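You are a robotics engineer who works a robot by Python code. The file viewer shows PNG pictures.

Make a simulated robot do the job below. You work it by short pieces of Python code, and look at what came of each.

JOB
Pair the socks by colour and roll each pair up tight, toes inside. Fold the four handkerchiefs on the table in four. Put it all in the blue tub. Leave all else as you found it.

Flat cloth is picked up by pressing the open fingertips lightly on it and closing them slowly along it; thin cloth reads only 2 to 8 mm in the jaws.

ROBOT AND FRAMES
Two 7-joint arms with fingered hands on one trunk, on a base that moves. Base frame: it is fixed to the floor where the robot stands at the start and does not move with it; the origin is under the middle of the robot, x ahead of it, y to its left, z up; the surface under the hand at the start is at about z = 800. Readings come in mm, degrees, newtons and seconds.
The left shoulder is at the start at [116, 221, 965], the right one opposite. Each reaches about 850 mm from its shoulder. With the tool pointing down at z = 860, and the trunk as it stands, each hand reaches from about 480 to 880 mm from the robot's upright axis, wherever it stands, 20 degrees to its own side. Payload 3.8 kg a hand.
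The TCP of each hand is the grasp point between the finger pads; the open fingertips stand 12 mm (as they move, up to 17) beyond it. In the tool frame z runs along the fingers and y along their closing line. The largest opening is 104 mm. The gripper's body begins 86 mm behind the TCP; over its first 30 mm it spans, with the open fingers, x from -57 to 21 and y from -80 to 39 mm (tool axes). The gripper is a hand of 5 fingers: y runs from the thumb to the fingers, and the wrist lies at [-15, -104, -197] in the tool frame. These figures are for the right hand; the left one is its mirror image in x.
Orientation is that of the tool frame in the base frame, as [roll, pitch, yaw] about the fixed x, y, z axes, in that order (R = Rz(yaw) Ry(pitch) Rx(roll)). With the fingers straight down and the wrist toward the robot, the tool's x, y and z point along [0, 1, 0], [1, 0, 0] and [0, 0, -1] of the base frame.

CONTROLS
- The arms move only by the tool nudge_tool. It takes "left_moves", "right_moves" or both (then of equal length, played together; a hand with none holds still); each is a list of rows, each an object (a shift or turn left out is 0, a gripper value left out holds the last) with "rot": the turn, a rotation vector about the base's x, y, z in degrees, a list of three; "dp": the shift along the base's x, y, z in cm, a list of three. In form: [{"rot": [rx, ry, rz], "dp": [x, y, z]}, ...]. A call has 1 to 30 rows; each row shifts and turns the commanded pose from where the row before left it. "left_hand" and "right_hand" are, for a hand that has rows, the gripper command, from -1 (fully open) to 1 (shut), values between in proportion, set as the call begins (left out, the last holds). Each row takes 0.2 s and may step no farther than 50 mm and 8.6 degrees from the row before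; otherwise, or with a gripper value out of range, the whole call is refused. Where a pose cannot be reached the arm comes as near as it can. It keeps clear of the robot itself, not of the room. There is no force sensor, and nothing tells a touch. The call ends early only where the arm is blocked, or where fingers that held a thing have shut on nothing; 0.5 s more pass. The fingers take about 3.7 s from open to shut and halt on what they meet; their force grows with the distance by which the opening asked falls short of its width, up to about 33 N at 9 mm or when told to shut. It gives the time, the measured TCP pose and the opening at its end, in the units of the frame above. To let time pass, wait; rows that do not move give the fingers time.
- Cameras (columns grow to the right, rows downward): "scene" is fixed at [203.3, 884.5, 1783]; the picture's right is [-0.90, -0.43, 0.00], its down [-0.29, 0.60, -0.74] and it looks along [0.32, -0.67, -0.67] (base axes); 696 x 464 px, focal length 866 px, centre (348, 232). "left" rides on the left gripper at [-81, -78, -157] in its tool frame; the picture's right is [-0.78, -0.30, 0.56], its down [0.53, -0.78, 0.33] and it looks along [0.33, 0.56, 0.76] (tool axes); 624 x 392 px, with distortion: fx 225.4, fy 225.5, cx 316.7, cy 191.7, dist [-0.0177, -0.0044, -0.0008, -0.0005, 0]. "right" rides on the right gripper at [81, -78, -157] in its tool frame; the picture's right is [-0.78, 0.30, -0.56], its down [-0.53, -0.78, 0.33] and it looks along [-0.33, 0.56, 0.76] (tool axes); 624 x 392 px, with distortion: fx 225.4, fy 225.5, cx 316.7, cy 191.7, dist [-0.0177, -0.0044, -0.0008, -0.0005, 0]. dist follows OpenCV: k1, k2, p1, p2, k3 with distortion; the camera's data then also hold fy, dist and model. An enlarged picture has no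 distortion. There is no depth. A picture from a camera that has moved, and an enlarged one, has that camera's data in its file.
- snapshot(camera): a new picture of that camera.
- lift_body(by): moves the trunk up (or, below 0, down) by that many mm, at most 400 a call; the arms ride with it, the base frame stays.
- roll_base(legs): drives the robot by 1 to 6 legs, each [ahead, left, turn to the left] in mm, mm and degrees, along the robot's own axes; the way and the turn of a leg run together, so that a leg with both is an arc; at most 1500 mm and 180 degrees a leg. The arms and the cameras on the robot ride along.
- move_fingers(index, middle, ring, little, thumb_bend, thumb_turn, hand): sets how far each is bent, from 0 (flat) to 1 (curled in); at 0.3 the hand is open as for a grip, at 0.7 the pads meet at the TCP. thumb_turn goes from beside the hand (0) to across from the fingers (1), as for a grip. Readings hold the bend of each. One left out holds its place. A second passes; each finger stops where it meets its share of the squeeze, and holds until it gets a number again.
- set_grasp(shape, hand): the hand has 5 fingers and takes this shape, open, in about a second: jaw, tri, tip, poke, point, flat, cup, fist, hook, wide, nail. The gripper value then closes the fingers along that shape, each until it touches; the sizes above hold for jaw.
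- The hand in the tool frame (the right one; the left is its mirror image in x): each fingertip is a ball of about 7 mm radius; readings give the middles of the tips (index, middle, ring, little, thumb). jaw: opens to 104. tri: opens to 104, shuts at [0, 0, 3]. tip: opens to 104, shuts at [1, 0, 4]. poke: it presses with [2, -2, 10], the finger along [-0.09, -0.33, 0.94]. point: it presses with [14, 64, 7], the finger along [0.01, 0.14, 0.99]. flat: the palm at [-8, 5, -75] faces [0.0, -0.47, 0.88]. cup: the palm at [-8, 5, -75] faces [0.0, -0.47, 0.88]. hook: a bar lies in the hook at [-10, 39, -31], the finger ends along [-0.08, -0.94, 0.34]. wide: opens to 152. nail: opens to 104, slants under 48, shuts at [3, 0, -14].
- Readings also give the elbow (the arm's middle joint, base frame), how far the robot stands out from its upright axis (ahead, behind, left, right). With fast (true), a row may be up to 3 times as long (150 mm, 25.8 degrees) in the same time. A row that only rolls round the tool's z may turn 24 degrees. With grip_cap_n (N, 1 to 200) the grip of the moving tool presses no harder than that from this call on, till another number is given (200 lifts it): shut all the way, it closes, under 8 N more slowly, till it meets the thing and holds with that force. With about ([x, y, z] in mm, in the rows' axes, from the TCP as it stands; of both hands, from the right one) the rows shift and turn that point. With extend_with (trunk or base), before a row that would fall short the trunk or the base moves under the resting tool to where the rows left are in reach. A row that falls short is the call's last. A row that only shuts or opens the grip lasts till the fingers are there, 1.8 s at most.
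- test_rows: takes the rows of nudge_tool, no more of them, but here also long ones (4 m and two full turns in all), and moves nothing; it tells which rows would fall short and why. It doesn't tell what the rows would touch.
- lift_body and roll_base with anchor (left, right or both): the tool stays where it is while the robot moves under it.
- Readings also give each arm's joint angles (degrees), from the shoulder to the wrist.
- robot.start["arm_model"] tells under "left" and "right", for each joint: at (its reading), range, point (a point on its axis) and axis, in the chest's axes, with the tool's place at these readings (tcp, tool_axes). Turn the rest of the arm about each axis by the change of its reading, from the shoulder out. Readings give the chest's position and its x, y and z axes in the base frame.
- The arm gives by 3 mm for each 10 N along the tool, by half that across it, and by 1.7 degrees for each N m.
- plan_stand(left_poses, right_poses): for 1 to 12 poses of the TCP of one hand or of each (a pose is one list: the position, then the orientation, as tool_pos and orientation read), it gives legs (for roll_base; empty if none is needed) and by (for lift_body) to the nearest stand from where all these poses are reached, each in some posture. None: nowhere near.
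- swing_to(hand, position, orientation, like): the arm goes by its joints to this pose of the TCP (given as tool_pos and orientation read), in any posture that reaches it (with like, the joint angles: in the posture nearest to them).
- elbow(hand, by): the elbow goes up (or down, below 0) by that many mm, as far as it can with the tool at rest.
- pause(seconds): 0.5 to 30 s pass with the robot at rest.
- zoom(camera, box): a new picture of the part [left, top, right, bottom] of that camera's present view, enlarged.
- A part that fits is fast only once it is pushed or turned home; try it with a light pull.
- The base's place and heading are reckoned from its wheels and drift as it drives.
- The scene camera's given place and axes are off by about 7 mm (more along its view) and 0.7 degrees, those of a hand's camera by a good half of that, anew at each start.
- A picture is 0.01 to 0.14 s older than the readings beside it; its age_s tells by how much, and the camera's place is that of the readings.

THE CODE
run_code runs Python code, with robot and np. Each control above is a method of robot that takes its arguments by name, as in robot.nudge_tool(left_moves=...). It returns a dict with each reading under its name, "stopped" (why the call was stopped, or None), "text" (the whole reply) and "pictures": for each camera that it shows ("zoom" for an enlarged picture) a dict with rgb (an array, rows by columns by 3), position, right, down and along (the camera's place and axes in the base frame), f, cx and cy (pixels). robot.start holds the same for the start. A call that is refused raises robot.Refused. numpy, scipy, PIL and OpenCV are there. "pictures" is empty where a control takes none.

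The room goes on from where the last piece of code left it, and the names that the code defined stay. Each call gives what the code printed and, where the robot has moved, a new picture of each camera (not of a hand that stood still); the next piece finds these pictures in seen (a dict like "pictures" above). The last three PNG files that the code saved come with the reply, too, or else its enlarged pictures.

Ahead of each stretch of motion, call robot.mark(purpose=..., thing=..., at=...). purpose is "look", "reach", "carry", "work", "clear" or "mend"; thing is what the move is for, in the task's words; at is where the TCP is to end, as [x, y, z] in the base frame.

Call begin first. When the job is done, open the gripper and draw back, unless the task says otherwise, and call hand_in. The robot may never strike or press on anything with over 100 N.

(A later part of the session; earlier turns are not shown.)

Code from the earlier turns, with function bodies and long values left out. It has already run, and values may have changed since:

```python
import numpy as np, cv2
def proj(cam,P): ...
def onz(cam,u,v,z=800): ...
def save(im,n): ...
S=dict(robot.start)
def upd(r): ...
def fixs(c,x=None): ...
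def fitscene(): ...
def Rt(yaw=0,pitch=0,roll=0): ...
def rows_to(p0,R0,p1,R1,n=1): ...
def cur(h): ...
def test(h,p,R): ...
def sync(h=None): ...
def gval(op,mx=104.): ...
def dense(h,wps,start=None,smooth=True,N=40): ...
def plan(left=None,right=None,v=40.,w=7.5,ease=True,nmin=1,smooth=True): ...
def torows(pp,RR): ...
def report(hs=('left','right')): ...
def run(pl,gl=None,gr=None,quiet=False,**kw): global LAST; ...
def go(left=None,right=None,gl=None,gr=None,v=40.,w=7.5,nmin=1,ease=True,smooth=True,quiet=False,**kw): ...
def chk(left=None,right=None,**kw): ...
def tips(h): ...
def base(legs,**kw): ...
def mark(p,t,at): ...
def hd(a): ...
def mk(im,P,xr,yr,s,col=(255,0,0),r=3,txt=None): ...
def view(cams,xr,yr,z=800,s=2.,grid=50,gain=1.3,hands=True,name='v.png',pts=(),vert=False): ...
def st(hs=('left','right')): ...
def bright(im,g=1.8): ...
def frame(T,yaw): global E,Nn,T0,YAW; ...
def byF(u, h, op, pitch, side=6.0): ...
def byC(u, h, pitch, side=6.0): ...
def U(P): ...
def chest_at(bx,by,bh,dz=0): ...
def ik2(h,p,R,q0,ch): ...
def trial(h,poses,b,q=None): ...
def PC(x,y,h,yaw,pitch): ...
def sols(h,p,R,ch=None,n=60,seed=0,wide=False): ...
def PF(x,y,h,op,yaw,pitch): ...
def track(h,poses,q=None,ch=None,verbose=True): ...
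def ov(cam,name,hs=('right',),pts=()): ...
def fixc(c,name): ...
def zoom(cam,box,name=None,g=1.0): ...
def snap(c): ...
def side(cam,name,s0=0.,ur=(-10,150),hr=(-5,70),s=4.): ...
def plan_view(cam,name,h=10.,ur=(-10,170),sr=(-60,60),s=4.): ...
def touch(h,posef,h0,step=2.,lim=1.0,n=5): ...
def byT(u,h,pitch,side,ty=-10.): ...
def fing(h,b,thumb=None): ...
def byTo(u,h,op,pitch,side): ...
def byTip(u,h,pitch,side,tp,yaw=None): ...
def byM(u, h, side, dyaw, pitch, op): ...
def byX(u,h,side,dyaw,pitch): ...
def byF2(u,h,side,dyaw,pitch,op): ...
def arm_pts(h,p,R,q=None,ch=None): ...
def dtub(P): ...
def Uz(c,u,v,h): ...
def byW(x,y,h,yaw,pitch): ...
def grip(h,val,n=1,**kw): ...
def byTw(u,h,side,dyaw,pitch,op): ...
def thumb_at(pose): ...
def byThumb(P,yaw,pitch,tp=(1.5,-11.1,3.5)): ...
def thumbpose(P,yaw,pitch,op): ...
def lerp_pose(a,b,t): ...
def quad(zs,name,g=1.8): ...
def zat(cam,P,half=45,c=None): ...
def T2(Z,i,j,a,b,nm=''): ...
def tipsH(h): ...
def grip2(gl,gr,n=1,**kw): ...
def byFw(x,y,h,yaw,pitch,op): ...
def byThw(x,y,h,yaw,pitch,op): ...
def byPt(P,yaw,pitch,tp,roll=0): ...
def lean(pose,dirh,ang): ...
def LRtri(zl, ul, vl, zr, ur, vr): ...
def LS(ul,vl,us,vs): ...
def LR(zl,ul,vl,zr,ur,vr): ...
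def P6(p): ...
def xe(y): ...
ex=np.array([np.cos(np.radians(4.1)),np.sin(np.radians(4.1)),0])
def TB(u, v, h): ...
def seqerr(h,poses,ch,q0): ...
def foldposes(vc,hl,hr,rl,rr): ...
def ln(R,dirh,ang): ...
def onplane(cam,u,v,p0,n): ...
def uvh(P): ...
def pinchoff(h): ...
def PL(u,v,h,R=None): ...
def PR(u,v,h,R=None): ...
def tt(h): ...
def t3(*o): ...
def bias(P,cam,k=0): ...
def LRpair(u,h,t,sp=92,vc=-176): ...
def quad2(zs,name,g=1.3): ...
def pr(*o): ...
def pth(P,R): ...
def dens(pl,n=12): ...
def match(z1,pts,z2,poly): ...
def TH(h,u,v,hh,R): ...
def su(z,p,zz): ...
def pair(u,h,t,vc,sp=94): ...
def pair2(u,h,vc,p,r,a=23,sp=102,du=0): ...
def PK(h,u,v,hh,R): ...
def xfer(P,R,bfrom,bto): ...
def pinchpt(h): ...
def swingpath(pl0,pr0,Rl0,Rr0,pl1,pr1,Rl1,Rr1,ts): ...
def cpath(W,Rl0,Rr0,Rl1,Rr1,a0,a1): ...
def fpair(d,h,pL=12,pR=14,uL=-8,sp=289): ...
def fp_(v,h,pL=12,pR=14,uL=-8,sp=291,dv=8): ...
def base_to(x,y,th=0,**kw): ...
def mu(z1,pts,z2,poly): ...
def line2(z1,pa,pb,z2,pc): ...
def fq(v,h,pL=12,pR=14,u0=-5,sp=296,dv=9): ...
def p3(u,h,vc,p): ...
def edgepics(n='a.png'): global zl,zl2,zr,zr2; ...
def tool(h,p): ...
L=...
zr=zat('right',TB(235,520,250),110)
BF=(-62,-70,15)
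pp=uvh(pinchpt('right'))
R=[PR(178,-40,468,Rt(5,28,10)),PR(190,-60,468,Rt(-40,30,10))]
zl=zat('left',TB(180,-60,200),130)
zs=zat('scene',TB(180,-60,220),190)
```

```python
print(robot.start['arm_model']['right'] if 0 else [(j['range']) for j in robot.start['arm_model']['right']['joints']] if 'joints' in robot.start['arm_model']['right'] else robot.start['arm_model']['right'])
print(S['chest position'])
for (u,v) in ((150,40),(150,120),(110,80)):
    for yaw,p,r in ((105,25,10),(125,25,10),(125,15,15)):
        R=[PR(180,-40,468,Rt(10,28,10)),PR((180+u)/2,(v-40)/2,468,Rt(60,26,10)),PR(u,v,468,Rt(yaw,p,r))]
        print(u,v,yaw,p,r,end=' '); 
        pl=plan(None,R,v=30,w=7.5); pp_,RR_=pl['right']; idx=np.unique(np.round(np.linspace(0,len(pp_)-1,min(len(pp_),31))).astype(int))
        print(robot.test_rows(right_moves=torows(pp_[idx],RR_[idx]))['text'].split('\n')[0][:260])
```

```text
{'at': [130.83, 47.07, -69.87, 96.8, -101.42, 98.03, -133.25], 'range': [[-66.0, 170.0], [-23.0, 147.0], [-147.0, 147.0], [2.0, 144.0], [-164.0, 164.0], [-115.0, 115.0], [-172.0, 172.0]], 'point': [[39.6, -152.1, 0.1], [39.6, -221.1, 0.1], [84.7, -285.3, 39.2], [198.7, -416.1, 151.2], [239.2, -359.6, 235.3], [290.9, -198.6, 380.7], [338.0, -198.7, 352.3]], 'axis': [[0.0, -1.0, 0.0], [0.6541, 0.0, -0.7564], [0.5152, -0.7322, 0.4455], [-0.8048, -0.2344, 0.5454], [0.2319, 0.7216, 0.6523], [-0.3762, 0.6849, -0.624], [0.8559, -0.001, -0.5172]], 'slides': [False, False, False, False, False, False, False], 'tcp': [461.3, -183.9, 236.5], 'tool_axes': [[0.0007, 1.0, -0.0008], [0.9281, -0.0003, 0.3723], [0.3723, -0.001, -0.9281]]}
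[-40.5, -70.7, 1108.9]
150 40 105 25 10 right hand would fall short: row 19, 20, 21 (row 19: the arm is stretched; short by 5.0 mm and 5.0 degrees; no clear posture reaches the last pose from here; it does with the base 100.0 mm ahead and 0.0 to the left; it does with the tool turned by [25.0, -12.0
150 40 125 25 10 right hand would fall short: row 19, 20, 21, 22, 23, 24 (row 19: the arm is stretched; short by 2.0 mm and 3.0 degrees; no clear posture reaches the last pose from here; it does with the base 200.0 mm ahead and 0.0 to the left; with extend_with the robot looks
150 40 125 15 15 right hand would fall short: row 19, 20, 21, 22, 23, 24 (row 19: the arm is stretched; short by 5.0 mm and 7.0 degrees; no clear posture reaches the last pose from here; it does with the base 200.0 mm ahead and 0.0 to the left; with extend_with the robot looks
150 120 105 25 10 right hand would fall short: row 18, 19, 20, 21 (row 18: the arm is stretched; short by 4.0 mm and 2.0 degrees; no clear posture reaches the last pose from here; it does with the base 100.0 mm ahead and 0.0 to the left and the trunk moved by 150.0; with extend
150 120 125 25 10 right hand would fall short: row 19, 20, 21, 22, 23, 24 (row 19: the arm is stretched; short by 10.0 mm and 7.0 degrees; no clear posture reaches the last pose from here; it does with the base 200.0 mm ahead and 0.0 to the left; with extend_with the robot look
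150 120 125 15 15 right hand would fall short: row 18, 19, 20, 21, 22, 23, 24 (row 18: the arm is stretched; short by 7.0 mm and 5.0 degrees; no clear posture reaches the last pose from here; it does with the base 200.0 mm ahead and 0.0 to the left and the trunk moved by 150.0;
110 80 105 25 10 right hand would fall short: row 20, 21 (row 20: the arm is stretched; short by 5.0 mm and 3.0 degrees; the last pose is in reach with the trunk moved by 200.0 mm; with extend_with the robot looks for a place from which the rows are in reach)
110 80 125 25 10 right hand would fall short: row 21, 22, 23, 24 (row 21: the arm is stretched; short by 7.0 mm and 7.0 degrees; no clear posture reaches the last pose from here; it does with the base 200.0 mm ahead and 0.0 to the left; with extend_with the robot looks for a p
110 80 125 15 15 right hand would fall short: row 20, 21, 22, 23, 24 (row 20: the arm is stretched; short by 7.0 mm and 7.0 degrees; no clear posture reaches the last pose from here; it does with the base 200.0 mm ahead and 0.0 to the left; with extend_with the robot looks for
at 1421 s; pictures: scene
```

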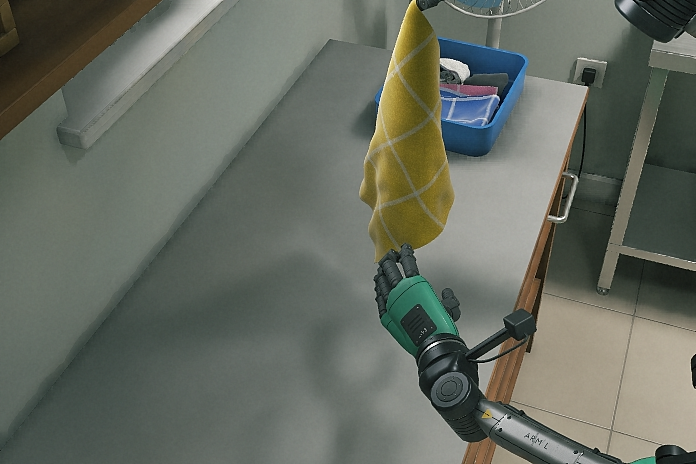

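```python
def tr(R,L=None,**kw):
    pl=plan(L,R,**kw); a={}
    for h in pl:
        pp_,RR_=pl[h]; idx=np.unique(np.round(np.linspace(0,len(pp_)-1,min(len(pp_),31))).astype(int)); a[h+'_moves']=torows(pp_[idx],RR_[idx])
    return robot.test_rows(**a)['text'].split('\n')[0][:200]
for (u,v,h) in ((100,-40,462),(70,-40,462),(70,-100,462),(40,-60,462)):
    for yaw,p,r in ((100,25,10),(115,25,10),(130,25,10)):
        R=[PR(170,-55,466,Rt(5,28,10)),PR((170+u)/2-10,(v-50)/2,464,Rt(55,26,10)),PR(u,v,h,Rt(yaw,p,r))]
        print(u,v,yaw,p,r,tr(R,v=30,w=7.5))
```

```text
100 -40 100 25 10 every row is in reach
100 -40 115 25 10 right hand would fall short: row 22 (row 22: joint 6 at its end (1 is at the shoulder); short by 1.0 mm and 4.0 degrees; the last pose is in reach with the trunk moved by 50.0 mm; with extend_with the
100 -40 130 25 10 right hand would fall short: row 22, 23, 24 (row 22: joint 6 at its end (1 is at the shoulder); short by 1.0 mm and 7.0 degrees; no clear posture reaches the last pose from here; it does with the base
70 -40 100 25 10 every row is in reach
70 -40 115 25 10 every row is in reach
70 -40 130 25 10 right hand would fall short: row 23, 24 (row 23: joint 6 at its end (1 is at the shoulder); short by 2.0 mm and 6.0 degrees; the last pose is in reach with the trunk moved by 250.0 mm; with extend_wit
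70 -100 100 25 10 every row is in reach
70 -100 115 25 10 every row is in reach
70 -100 130 25 10 right hand would fall short: row 23, 24 (row 23: joint 5, 6 at its end (1 is at the shoulder); short by 2.0 mm and 7.0 degrees; the last pose is in reach with the trunk moved by 200.0 mm; with extend_
40 -60 100 25 10 every row is in reach
40 -60 115 25 10 every row is in reach
40 -60 130 25 10 every row is in reach
at 1421 s; pictures: scene
```

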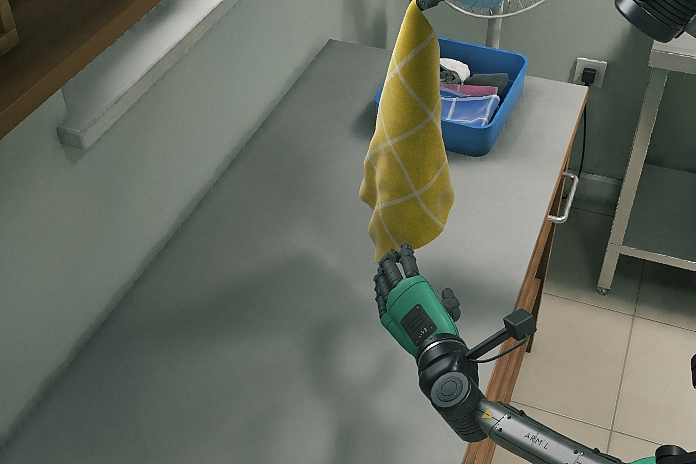

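```python
R=[PR(170,-55,466,Rt(5,28,10)),PR(115,-48,464,Rt(55,26,10)),PR(72,-45,462,Rt(112,25,10))]
mark('work','yellow handkerchief, turn its free corner toward the left hand',R[-1][0])
go(None,R,v=30,w=7.5)
upd(robot.pause(seconds=1.5))
zl=zat('left',TB(90,-30,200),150); zs=zat('scene',TB(90,-30,200),150)
save(bright(zl['rgb'],1.4),'a.png'); save(bright(zs['rgb'],1.1),'b.png')
```

```text
right: tcp [ 460.6  -35.7 1260.1] err [-0.4 -0.2 -0.4] rot [0.3 0.1 0.2] open 0.0 elbow [ 338. -281. 1180.] q [ 112   20  -40   43  123 -110  -41]
at 1428 s; pictures: scene, right, a.png, b.png
```

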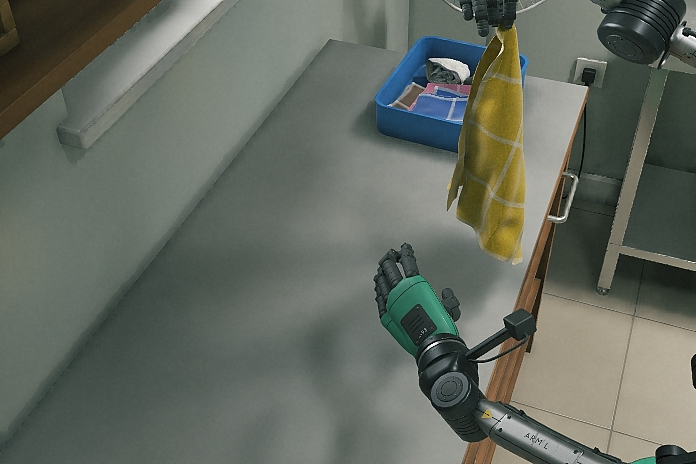

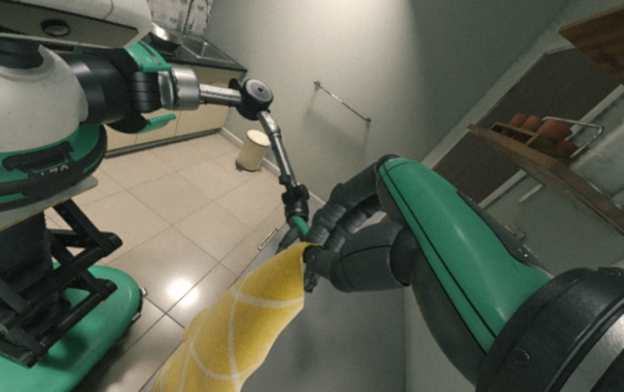

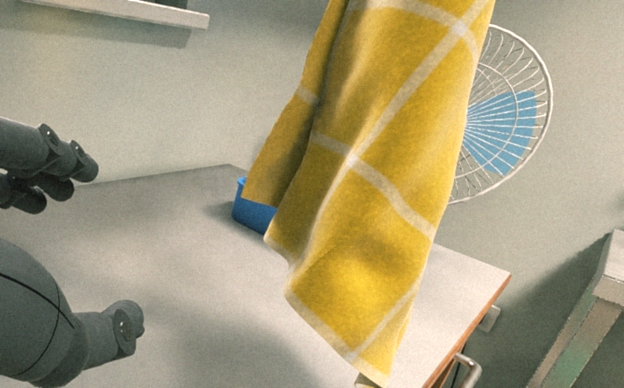

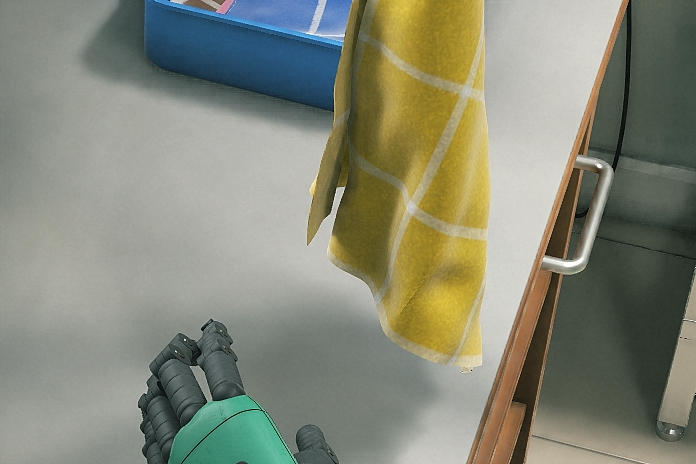

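```python
zl=zoom('left',[330,110,450,186]); 
cl=snap('left'); cs=snap('scene')
zl=zat('left',onz(cl,*proj(cl,TB(150,-20,175)),972),60); zs=zat('scene',TB(145,-10,185),60)
zf=zat('scene',tips('left')[0],45)
quad([zl,zs,zf],'a.png',1.3); save(bright(cl['rgb'],1.3),'b.png')
print([np.round(proj(zf,p)) for p in tips('left')], zs['rgb'].shape)
```

```text
624 388
[array([351., 237.]), array([289., 304.]), array([214., 374.]), array([147., 484.]), array([688., 594.])] (464, 696, 3)
at 1429 s; pictures: a.png, b.png
```

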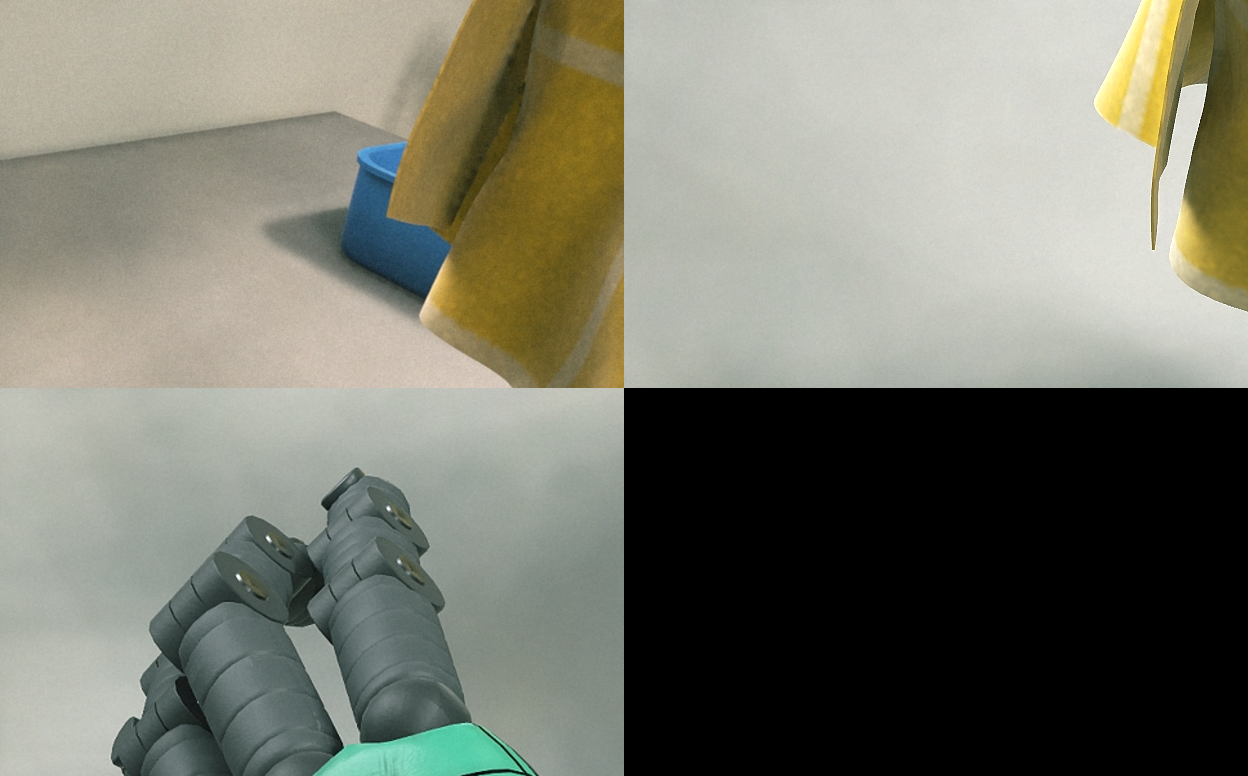

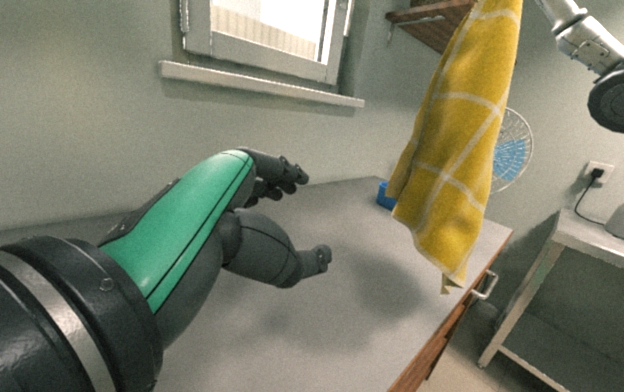

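```python
T=tips('left')[0]; dS=T-onz(zf,372,116,T[2]); print('scene shift',dS)
def sc(z):
    z=dict(z); z['position']=np.array(z['position'])+dS; return z
upd(robot.pause(seconds=2.5))
zl=zat('left',TB(130,-30,180),60); zs=sc(zat('scene',TB(125,-50,190),60))
quad([zl,zs],'a.png',1.3)
```

```text
scene shift [-8.31596044 28.11593484  0.        ]
624 388
at 1431 s; pictures: scene, a.png
```

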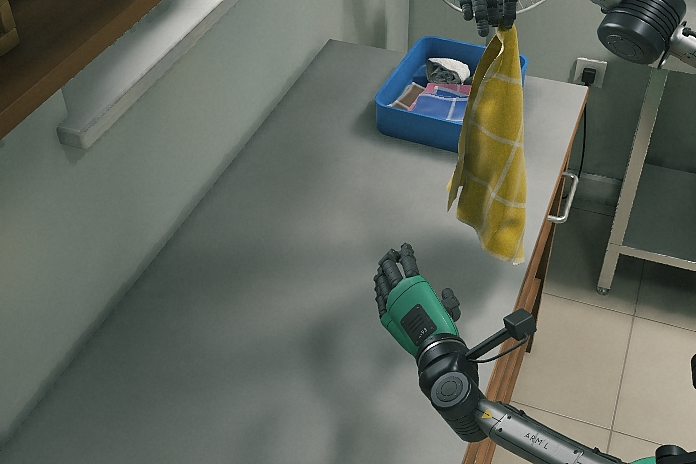

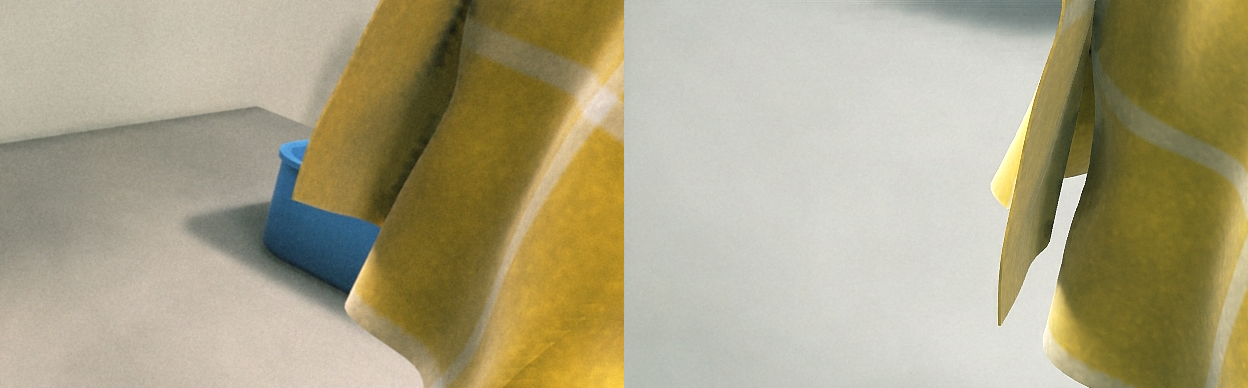

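```python
print('corner',t3((zl,294,200),(zs,376,325)))
print('near edge',mu(zl,[(312,135),(345,65),(378,2)],zs,[(376,325),(375,270),(388,200),(400,130),(420,60),(438,0)]))
print('side edge',mu(zl,[(325,210),(350,215),(378,224)],zs,[(376,325),(392,290),(405,262),(425,245),(440,190)]))
print('cone wall',t3((zl,347,305),(zs,420,335)))
print(uvh(zl['position']),uvh(pinchpt('right')))
zl_1=zl; zs_1=zs
zl=zat('left',TB(130,-30,180),60); zs=sc(zat('scene',TB(125,-50,190),60))
quad([zl,zs],'a.png',1.3)
```

```text
corner (array([101.7,  20.7, 198.5]), np.float64(1.1))
near edge [([102.0, 23.0, 215.0], 0.0), ([102.0, 16.0, 232.0], 0.2), ([102.0, 10.0, 247.0], 0.1)]
side edge [([102.0, 6.0, 193.0], 0.0), ([104.0, -8.0, 189.0], 0.0), ([105.0, -26.0, 183.0], 0.1)]
cone wall (array([101.1, -19.2, 162.1]), np.float64(2.6))
[-48.3 255.4 292.6] [ 71.7 -45.  461.5]
624 388
at 1431 s; pictures: a.png
```

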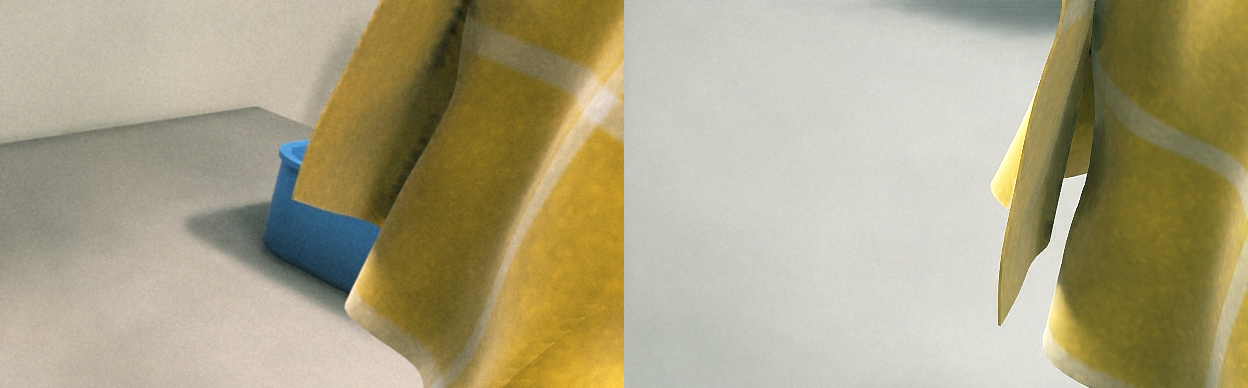

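```python
zp=zat('scene',pinchpt('right'),45); zt=zat('scene',TB(30,-60,35),50); zt2=zat('left',TB(30,-60,35),40)
quad([zp,zt,zt2],'a.png',1.3)
print([np.round(proj(zp,p)) for p in tips('right')],[np.round(proj(sc(zp),p)) for p in tips('right')])
```

```text
624 388
[array([368., 210.]), array([261., 212.]), array([188., 294.]), array([ 70., 180.]), array([326., 259.])] [array([374., 118.]), array([269., 120.]), array([198., 196.]), array([83., 84.]), array([333., 167.])]
at 1431 s; pictures: a.png
```

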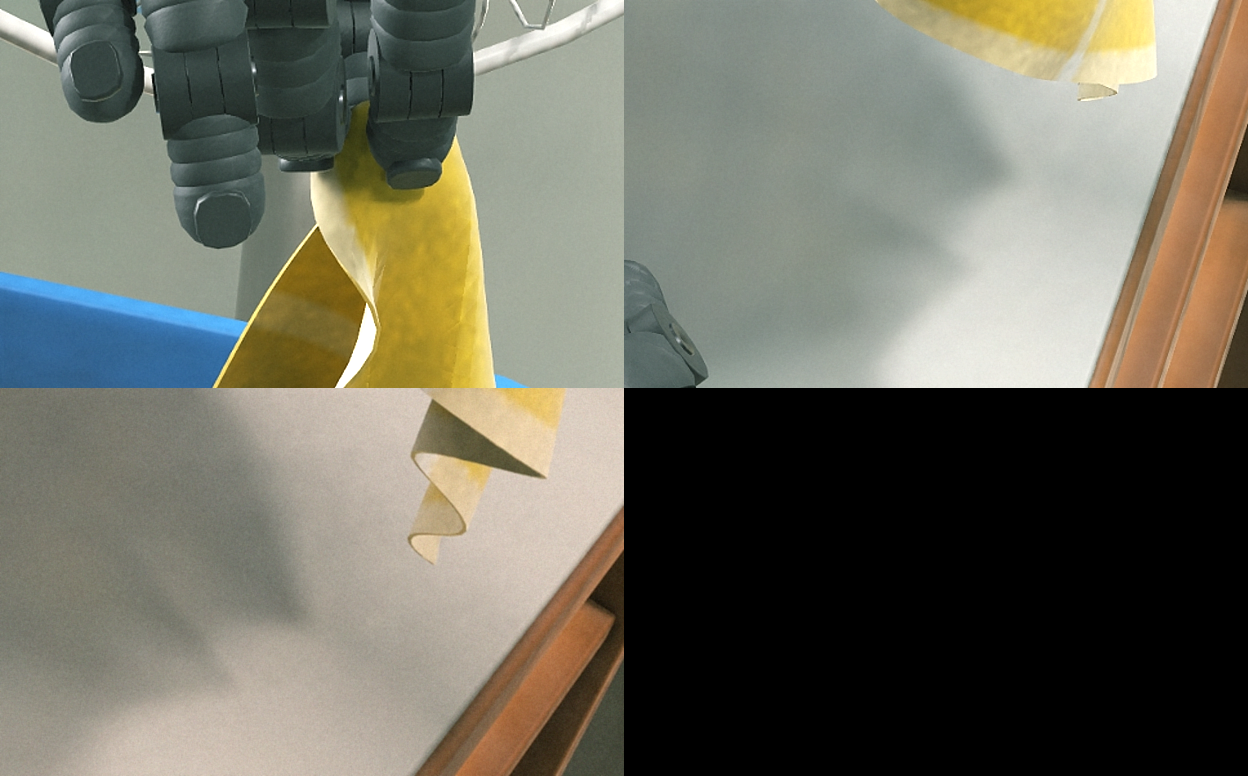

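```python
RA=Rt(6,4,-78)
L=[TH('left',72,115,200,Rt(-2,15,-68)),TH('left',90,68,216,RA)]
if chk(L,None,v=25):
    mark('reach','yellow handkerchief, hanging corner',L[-1][0])
    go(L,None,v=25)
print([uvh(p).tolist() for p in tips('left')],np.round(tt('left'),1))
zl=zat('left',TB(105,5,205),70); zs=sc(zat('scene',TB(110,-10,205),70))
quad([zl,zs],'a.png',1.3)
```

```text
6 rows: every row is in reach
left fingertips at the last pose, as now bent (base frame): [[545.0, 83.0, 1025.0], [546.0, 85.0, 1008.0], [548.0, 91.0, 993.0], [542.0, 113.0, 981.0], [468.0, 75.0, 1014.0]]
left: tcp [ 487.4   79.4 1015.2] err [ 0.2  0.1 -0.3] rot [ 0.3 -0.1  0.3] open 62.9 elbow [  83.  406. 1140.] q [ 115   50 -119  101   47   17  125]
[[166.6, 70.9, 227.2], [167.7, 72.2, 210.8], [169.6, 79.0, 195.3], [165.5, 101.5, 184.5], [87.5, 68.5, 215.6]] [[ -5.3  59.4   2. ]
 [ 11.   59.3   4.2]
 [ 27.7  60.4   0.9]
 [ 42.8  56.4 -19. ]
 [  0.6 -20.4   2.6]]
624 388
at 1433 s; pictures: scene, left, a.png
```

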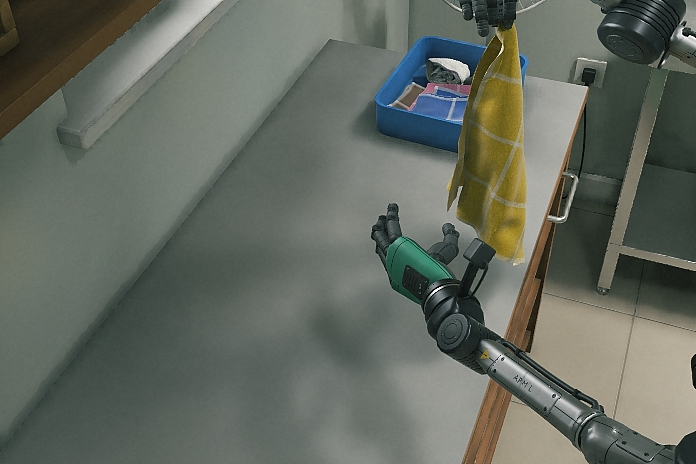

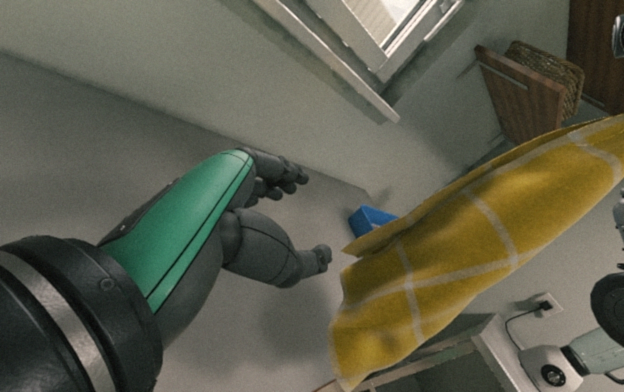

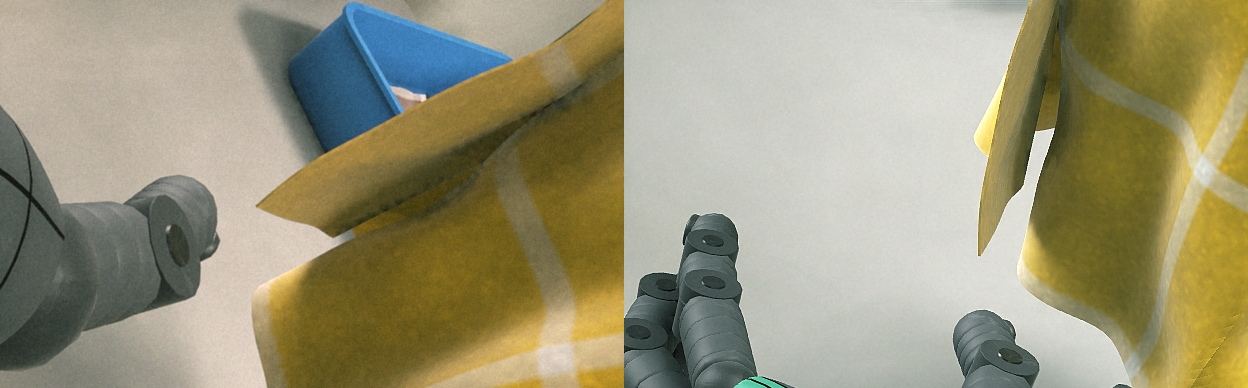

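```python
T=tips('left')[4]; print('thumb pred',proj(zs,T),'index pred',proj(zs,tips('left')[0]))
print('corner LL',t3((zl_1,294,200),(zl,257,207)),'LS',t3((zl,257,207),(zs,355,255)))
print('stripe on edge',mu(zl,[(300,172),(375,127),(460,85),(537,52)],zs,[(355,255),(355,200),(365,155),(378,100),(392,45),(406,0)]))
print('side',mu(zl,[(295,222),(333,237)],zs,[(355,255),(372,220),(385,200),(398,190),(412,130)]))
print('wall',t3((zl,256,293),(zs,394,268)),t3((zl_1,347,305),(zl,256,293)))
print(uvh(zl['position']))
```

```text
thumb pred [356.63988435 331.60813751] index pred [ 78.75989718 235.21356842]
corner LL (array([107.4,  14. , 194.8]), np.float64(0.2)) LS (array([100.4,  27.2, 204.8]), np.float64(0.9))
stripe on edge [([100.0, 30.0, 220.0], 0.1), ([101.0, 23.0, 237.0], 0.1), ([100.0, 16.0, 256.0], 0.1), ([99.0, 9.0, 271.0], 0.1)]
side [([102.0, 6.0, 198.0], 0.1), ([102.0, -15.0, 192.0], 0.0)]
wall (array([ 98.4, -10. , 169.1]), np.float64(2.3)) (array([103.4, -18.7, 160.2]), np.float64(0.2))
[ 15.6 202.2 326.6]
at 1433 s; pictures: none, as the robot has not moved
```

```python
L=[TH('left',91,30,213,RA),TH('left',93,10,213,RA),TH('left',96,1,213,RA)]
go(L,None,v=14)
print([uvh(p).tolist() for p in tips('left')])
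zl=zat('left',TB(102,8,210),60); zs=sc(zat('scene',TB(110,-30,205),55))
quad([zl,zs],'a.png',1.3); print(proj(zs,tips('left')[4]))
```

```text
left: tcp [ 498.    13.6 1013. ] err [-0.   0.9  0.5] rot [ 0.3 -0.1  0.3] open 62.9 elbow [ 113.  389. 1103.] q [ 103   44 -104  101   52    6  115]
[[172.5, 4.6, 225.0], [173.5, 6.0, 208.6], [175.5, 12.8, 193.1], [171.4, 35.3, 182.3], [93.3, 2.3, 213.4]]
624 388
[395.73404643 226.98708897]
at 1434 s; pictures: scene, left, a.png
```

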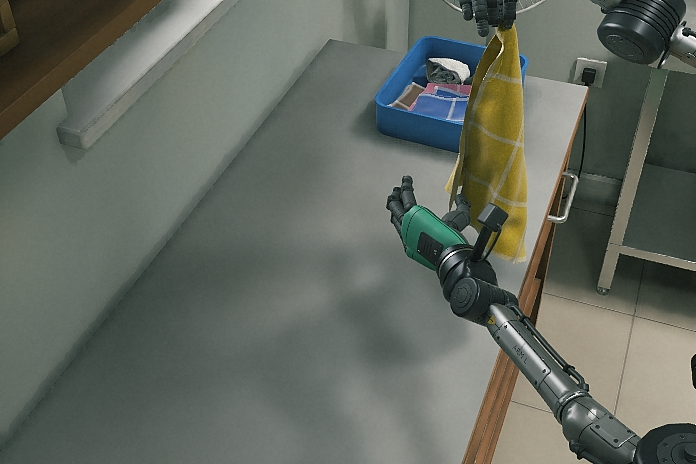

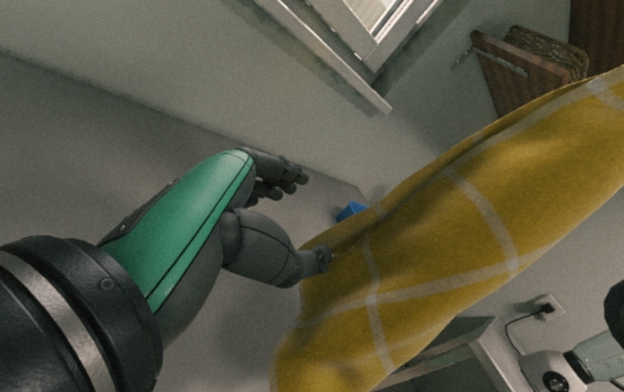

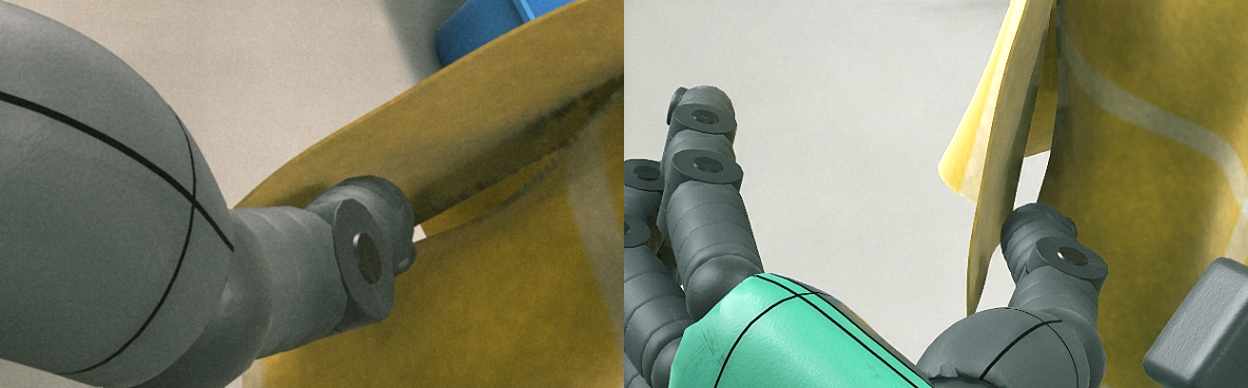

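```python
for uu in (101,105):
    print(uu,[np.round(uvh(onplane(zl,*p,TB(uu,0,0),ex))).tolist() for p in [(234,208),(290,160),(370,110),(415,225),(470,203)]])
print(t3((zl,234,208),(zs,345,318)))
```

```text
101 [[101.0, 22.0, 206.0], [101.0, 21.0, 219.0], [101.0, 17.0, 233.0], [101.0, -19.0, 205.0], [101.0, -26.0, 214.0]]
105 [[105.0, 16.0, 200.0], [105.0, 15.0, 214.0], [105.0, 11.0, 228.0], [105.0, -27.0, 199.0], [105.0, -34.0, 208.0]]
(array([ 97. ,  27.8, 209.3]), np.float64(2.1))
at 1434 s; pictures: none, as the robot has not moved
```

```python
upd(robot.move_fingers(hand='left',index=.76,middle=.76,thumb_bend=.71))
upd(robot.pause(seconds=1.4))
print(np.round(tt('left'),1),S['left_bend'],S['left_opening'])
zl=zat('left',pinchpt('left'),60); zs=sc(zat('scene',pinchpt('left')-dS,45))
quad([zl,zs],'a.png',1.3)
```

```text
[[ -5.8  -0.8  -3.6]
 [ 11.6  -2.1  -6.1]
 [ 27.7  60.4   0.9]
 [ 42.8  56.4 -19. ]
 [  0.7 -11.3   2.5]] [0.74, 0.75, 0.3, 0.31, 0.69, 1.0] 0.0
624 388
at 1438 s; pictures: scene, left, a.png
```

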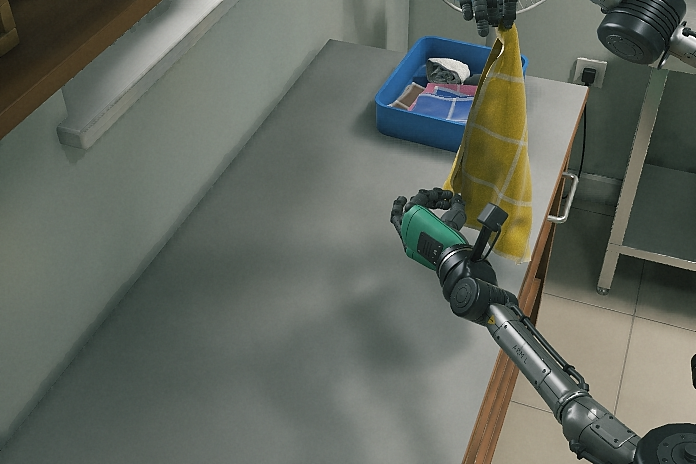

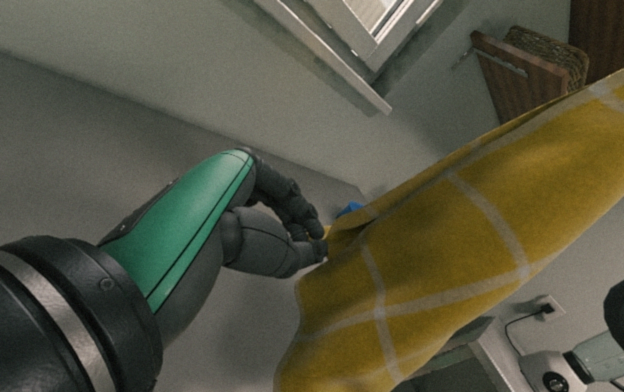

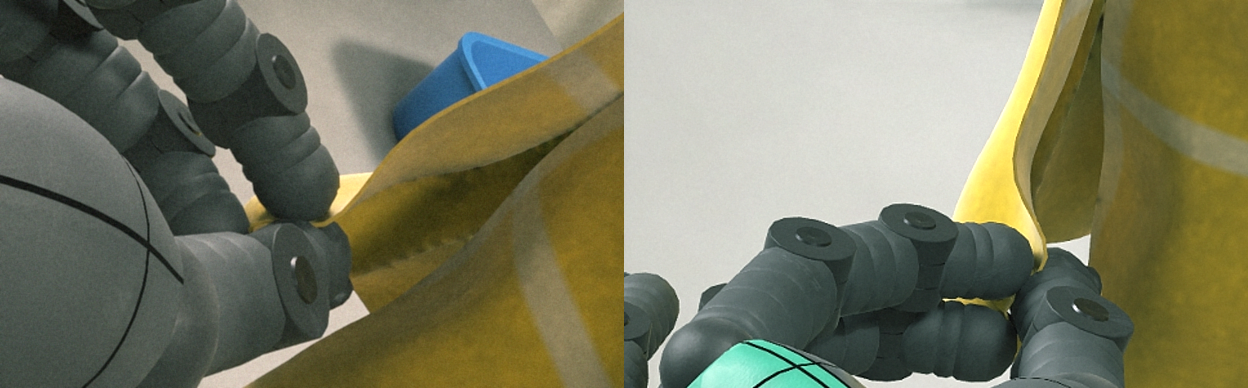

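```python
zl=zat('left',pinchpt('left'),35); zs=sc(zat('scene',pinchpt('left')-dS,22)); zr=zat('right',pinchpt('left'),40)
quad([zl,zs,zr],'a.png',1.5)
P,Rm=cur('left')
for p in [(-3,-6,0),(-3,-6,-8),(-3,-6,-15),(6,-7,-2),(6,-7,-12)]: print(p,np.round(proj(zl,P+Rm@np.array(p,float))),np.round(proj(zs,P+Rm@np.array(p,float))))
print([np.round(proj(zl,t)) for t in tips('left')[[0,1,4]]],[np.round(proj(zs,t)) for t in tips('left')[[0,1,4]]])
```

```text
624 388
(-3, -6, 0) [309. 227.] [390. 272.]
(-3, -6, -8) [261. 212.] [370. 310.]
(-3, -6, -15) [216. 197.] [353. 344.]
(6, -7, -2) [226. 278.] [377. 371.]
(6, -7, -12) [162. 260.] [352. 419.]
[array([295., 157.]), array([141., 251.]), array([310., 301.])] [array([331., 247.]), array([303., 430.]), array([445., 311.])]
at 1439 s; pictures: a.png
```

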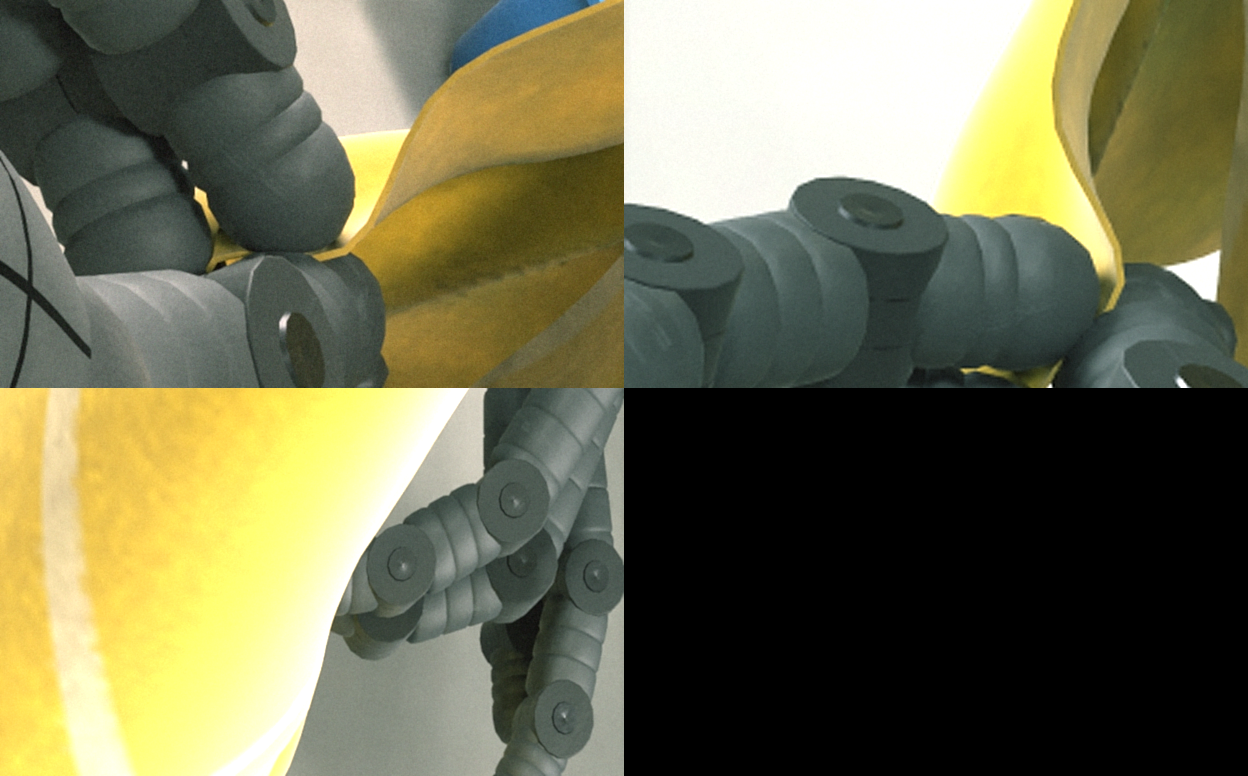

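```python
mark('mend','yellow handkerchief, deeper bite on the left corner',cur('left')[0])
upd(robot.move_fingers(hand='left',index=.52,middle=.52,thumb_bend=.60))
upd(robot.pause(seconds=1.0))
print([uvh(p).tolist() for p in tips('left')],S['left_bend'])
zl=zat('left',TB(102,8,210),50); zs=sc(zat('scene',TB(104,5,210)-dS,35)); 
quad([zl,zs],'a.png',1.4)
print([np.round(proj(zl,t)) for t in tips('left')[[0,1,4]]],[np.round(proj(zs,t)) for t in tips('left')[[0,1,4]]])
```

```text
[[143.9, 1.4, 222.9], [144.3, 5.7, 206.0], [175.4, 12.7, 193.0], [171.3, 35.2, 182.2], [92.8, 1.4, 213.2]] [0.52, 0.52, 0.3, 0.31, 0.51, 1.0]
624 388
[array([315., -94.]), array([226., -32.]), array([389., 250.])] [array([96., 86.]), array([ 78., 195.]), array([438., 222.])]
at 1442 s; pictures: scene, left, a.png
```

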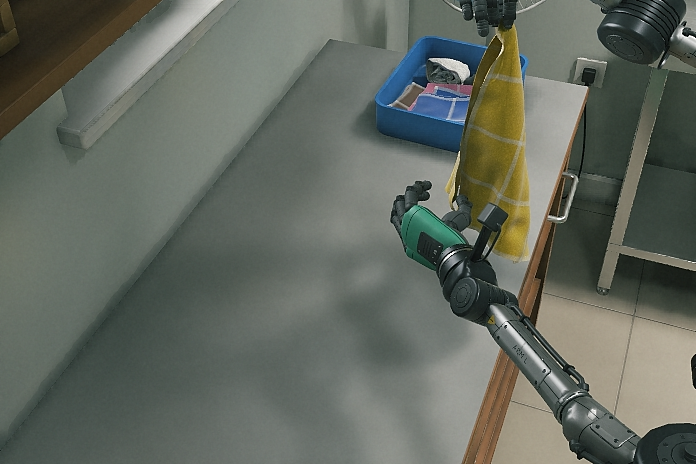

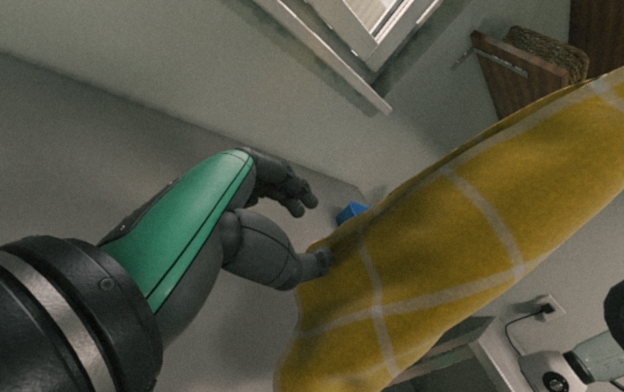

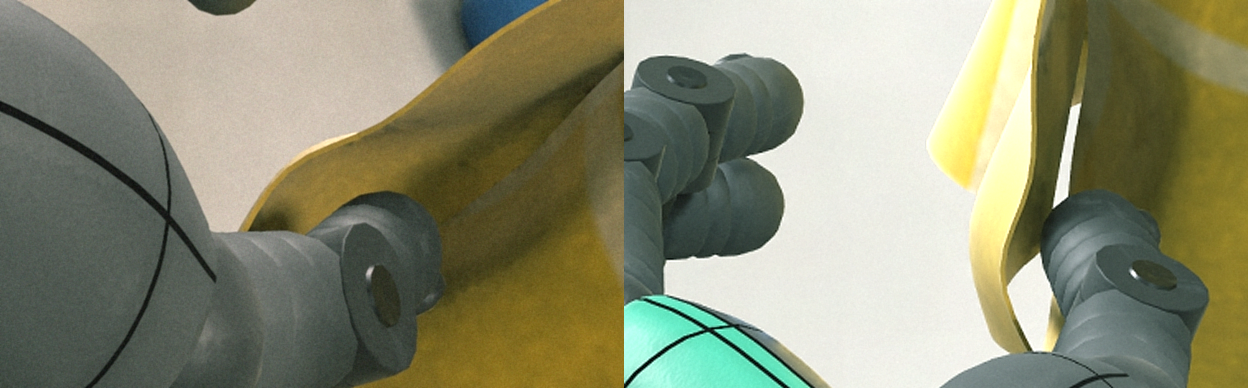

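```python
go([TH('left',97,-7,211,RA)],None,v=8)
zl0=zat('left',TB(102,2,210),50); zs0=sc(zat('scene',TB(104,0,210)-dS,35)); 
upd(robot.move_fingers(hand='left',index=.79,middle=.78))
upd(robot.pause(seconds=.6))
upd(robot.move_fingers(hand='left',thumb_bend=.72))
print(np.round(tt('left'),1),S['left_bend'],S['left_opening'])
zl=zat('left',pinchpt('left'),45); zs=sc(zat('scene',pinchpt('left')-dS,30))
quad([zl0,zs0,zl,zs],'a.png',1.4)
```

```text
left: tcp [ 499.7    4.8 1010.4] err [ 0.1  0.  -0.1] rot [ 0.3 -0.1  0.3] open 37.0 elbow [ 117.  386. 1095.] q [ 101   43 -101  101   52    5  114]
[[ -5.4  -7.8  -9.9]
 [ 10.3  -7.7 -12.1]
 [ 27.7  60.4   0.9]
 [ 42.8  56.4 -19. ]
 [  0.  -14.5   4.7]] [0.78, 0.78, 0.3, 0.31, 0.68, 1.0] 2.0
624 388
at 1447 s; pictures: scene, left, a.png
```

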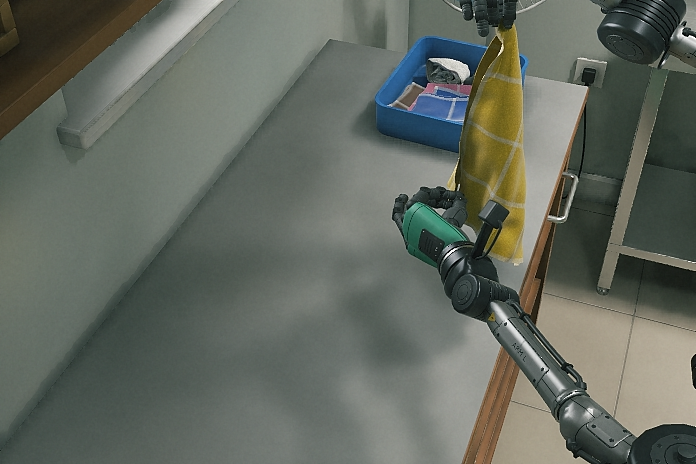

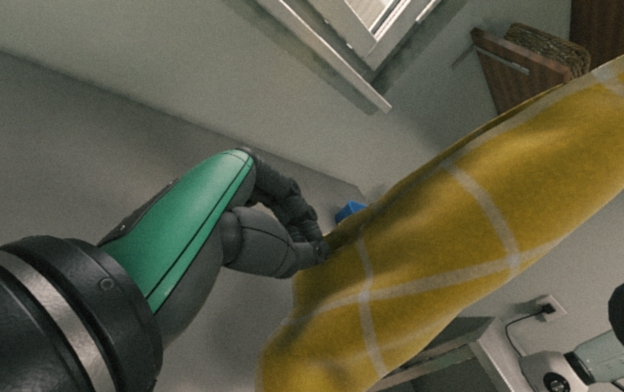

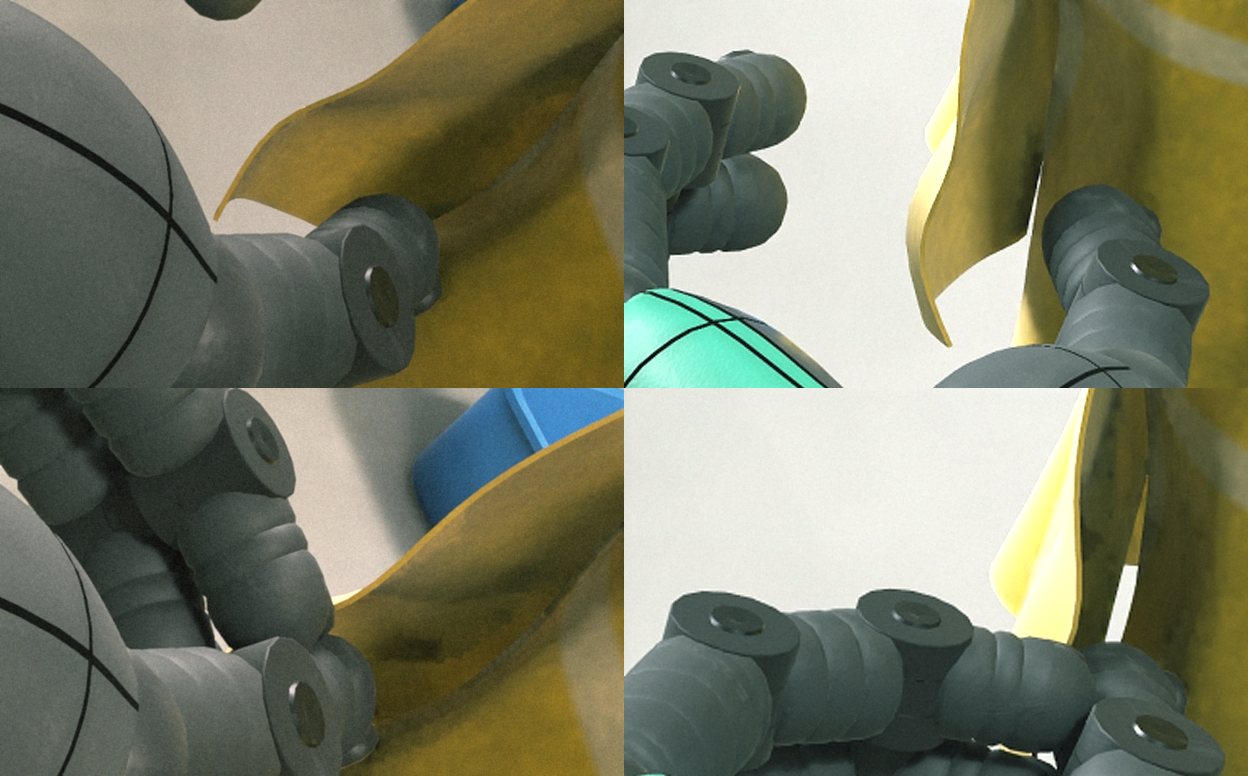

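```python
upd(robot.move_fingers(hand='left',index=.45,middle=.45,thumb_bend=.60))
upd(robot.pause(seconds=4))
print([uvh(p).tolist() for p in tips('left')],S['left_bend'])
zl=zat('left',TB(105,-5,205),50); zs=sc(zat('scene',TB(108,-5,205)-dS,38)); zr=zat('right',TB(105,-5,205),50)
quad([zl,zs,zr],'a.png',1.4)
for z in (zl,zs,zr): print([np.round(proj(z,t)) for t in tips('left')[[0,1,4]]])
```

```text
[[153.7, -6.6, 221.9], [155.4, -3.5, 204.4], [176.6, 4.2, 190.5], [172.5, 26.7, 179.7], [93.6, -7.1, 211.2]] [0.45, 0.45, 0.3, 0.31, 0.5, 1.0]
624 388
[array([ 295., -137.]), array([211., -78.]), array([385., 251.])]
[array([80., 76.]), array([ 58., 173.]), array([449., 217.])]
[array([490., 303.]), array([472., 318.]), array([290., 165.])]
at 1453 s; pictures: scene, left, a.png
```

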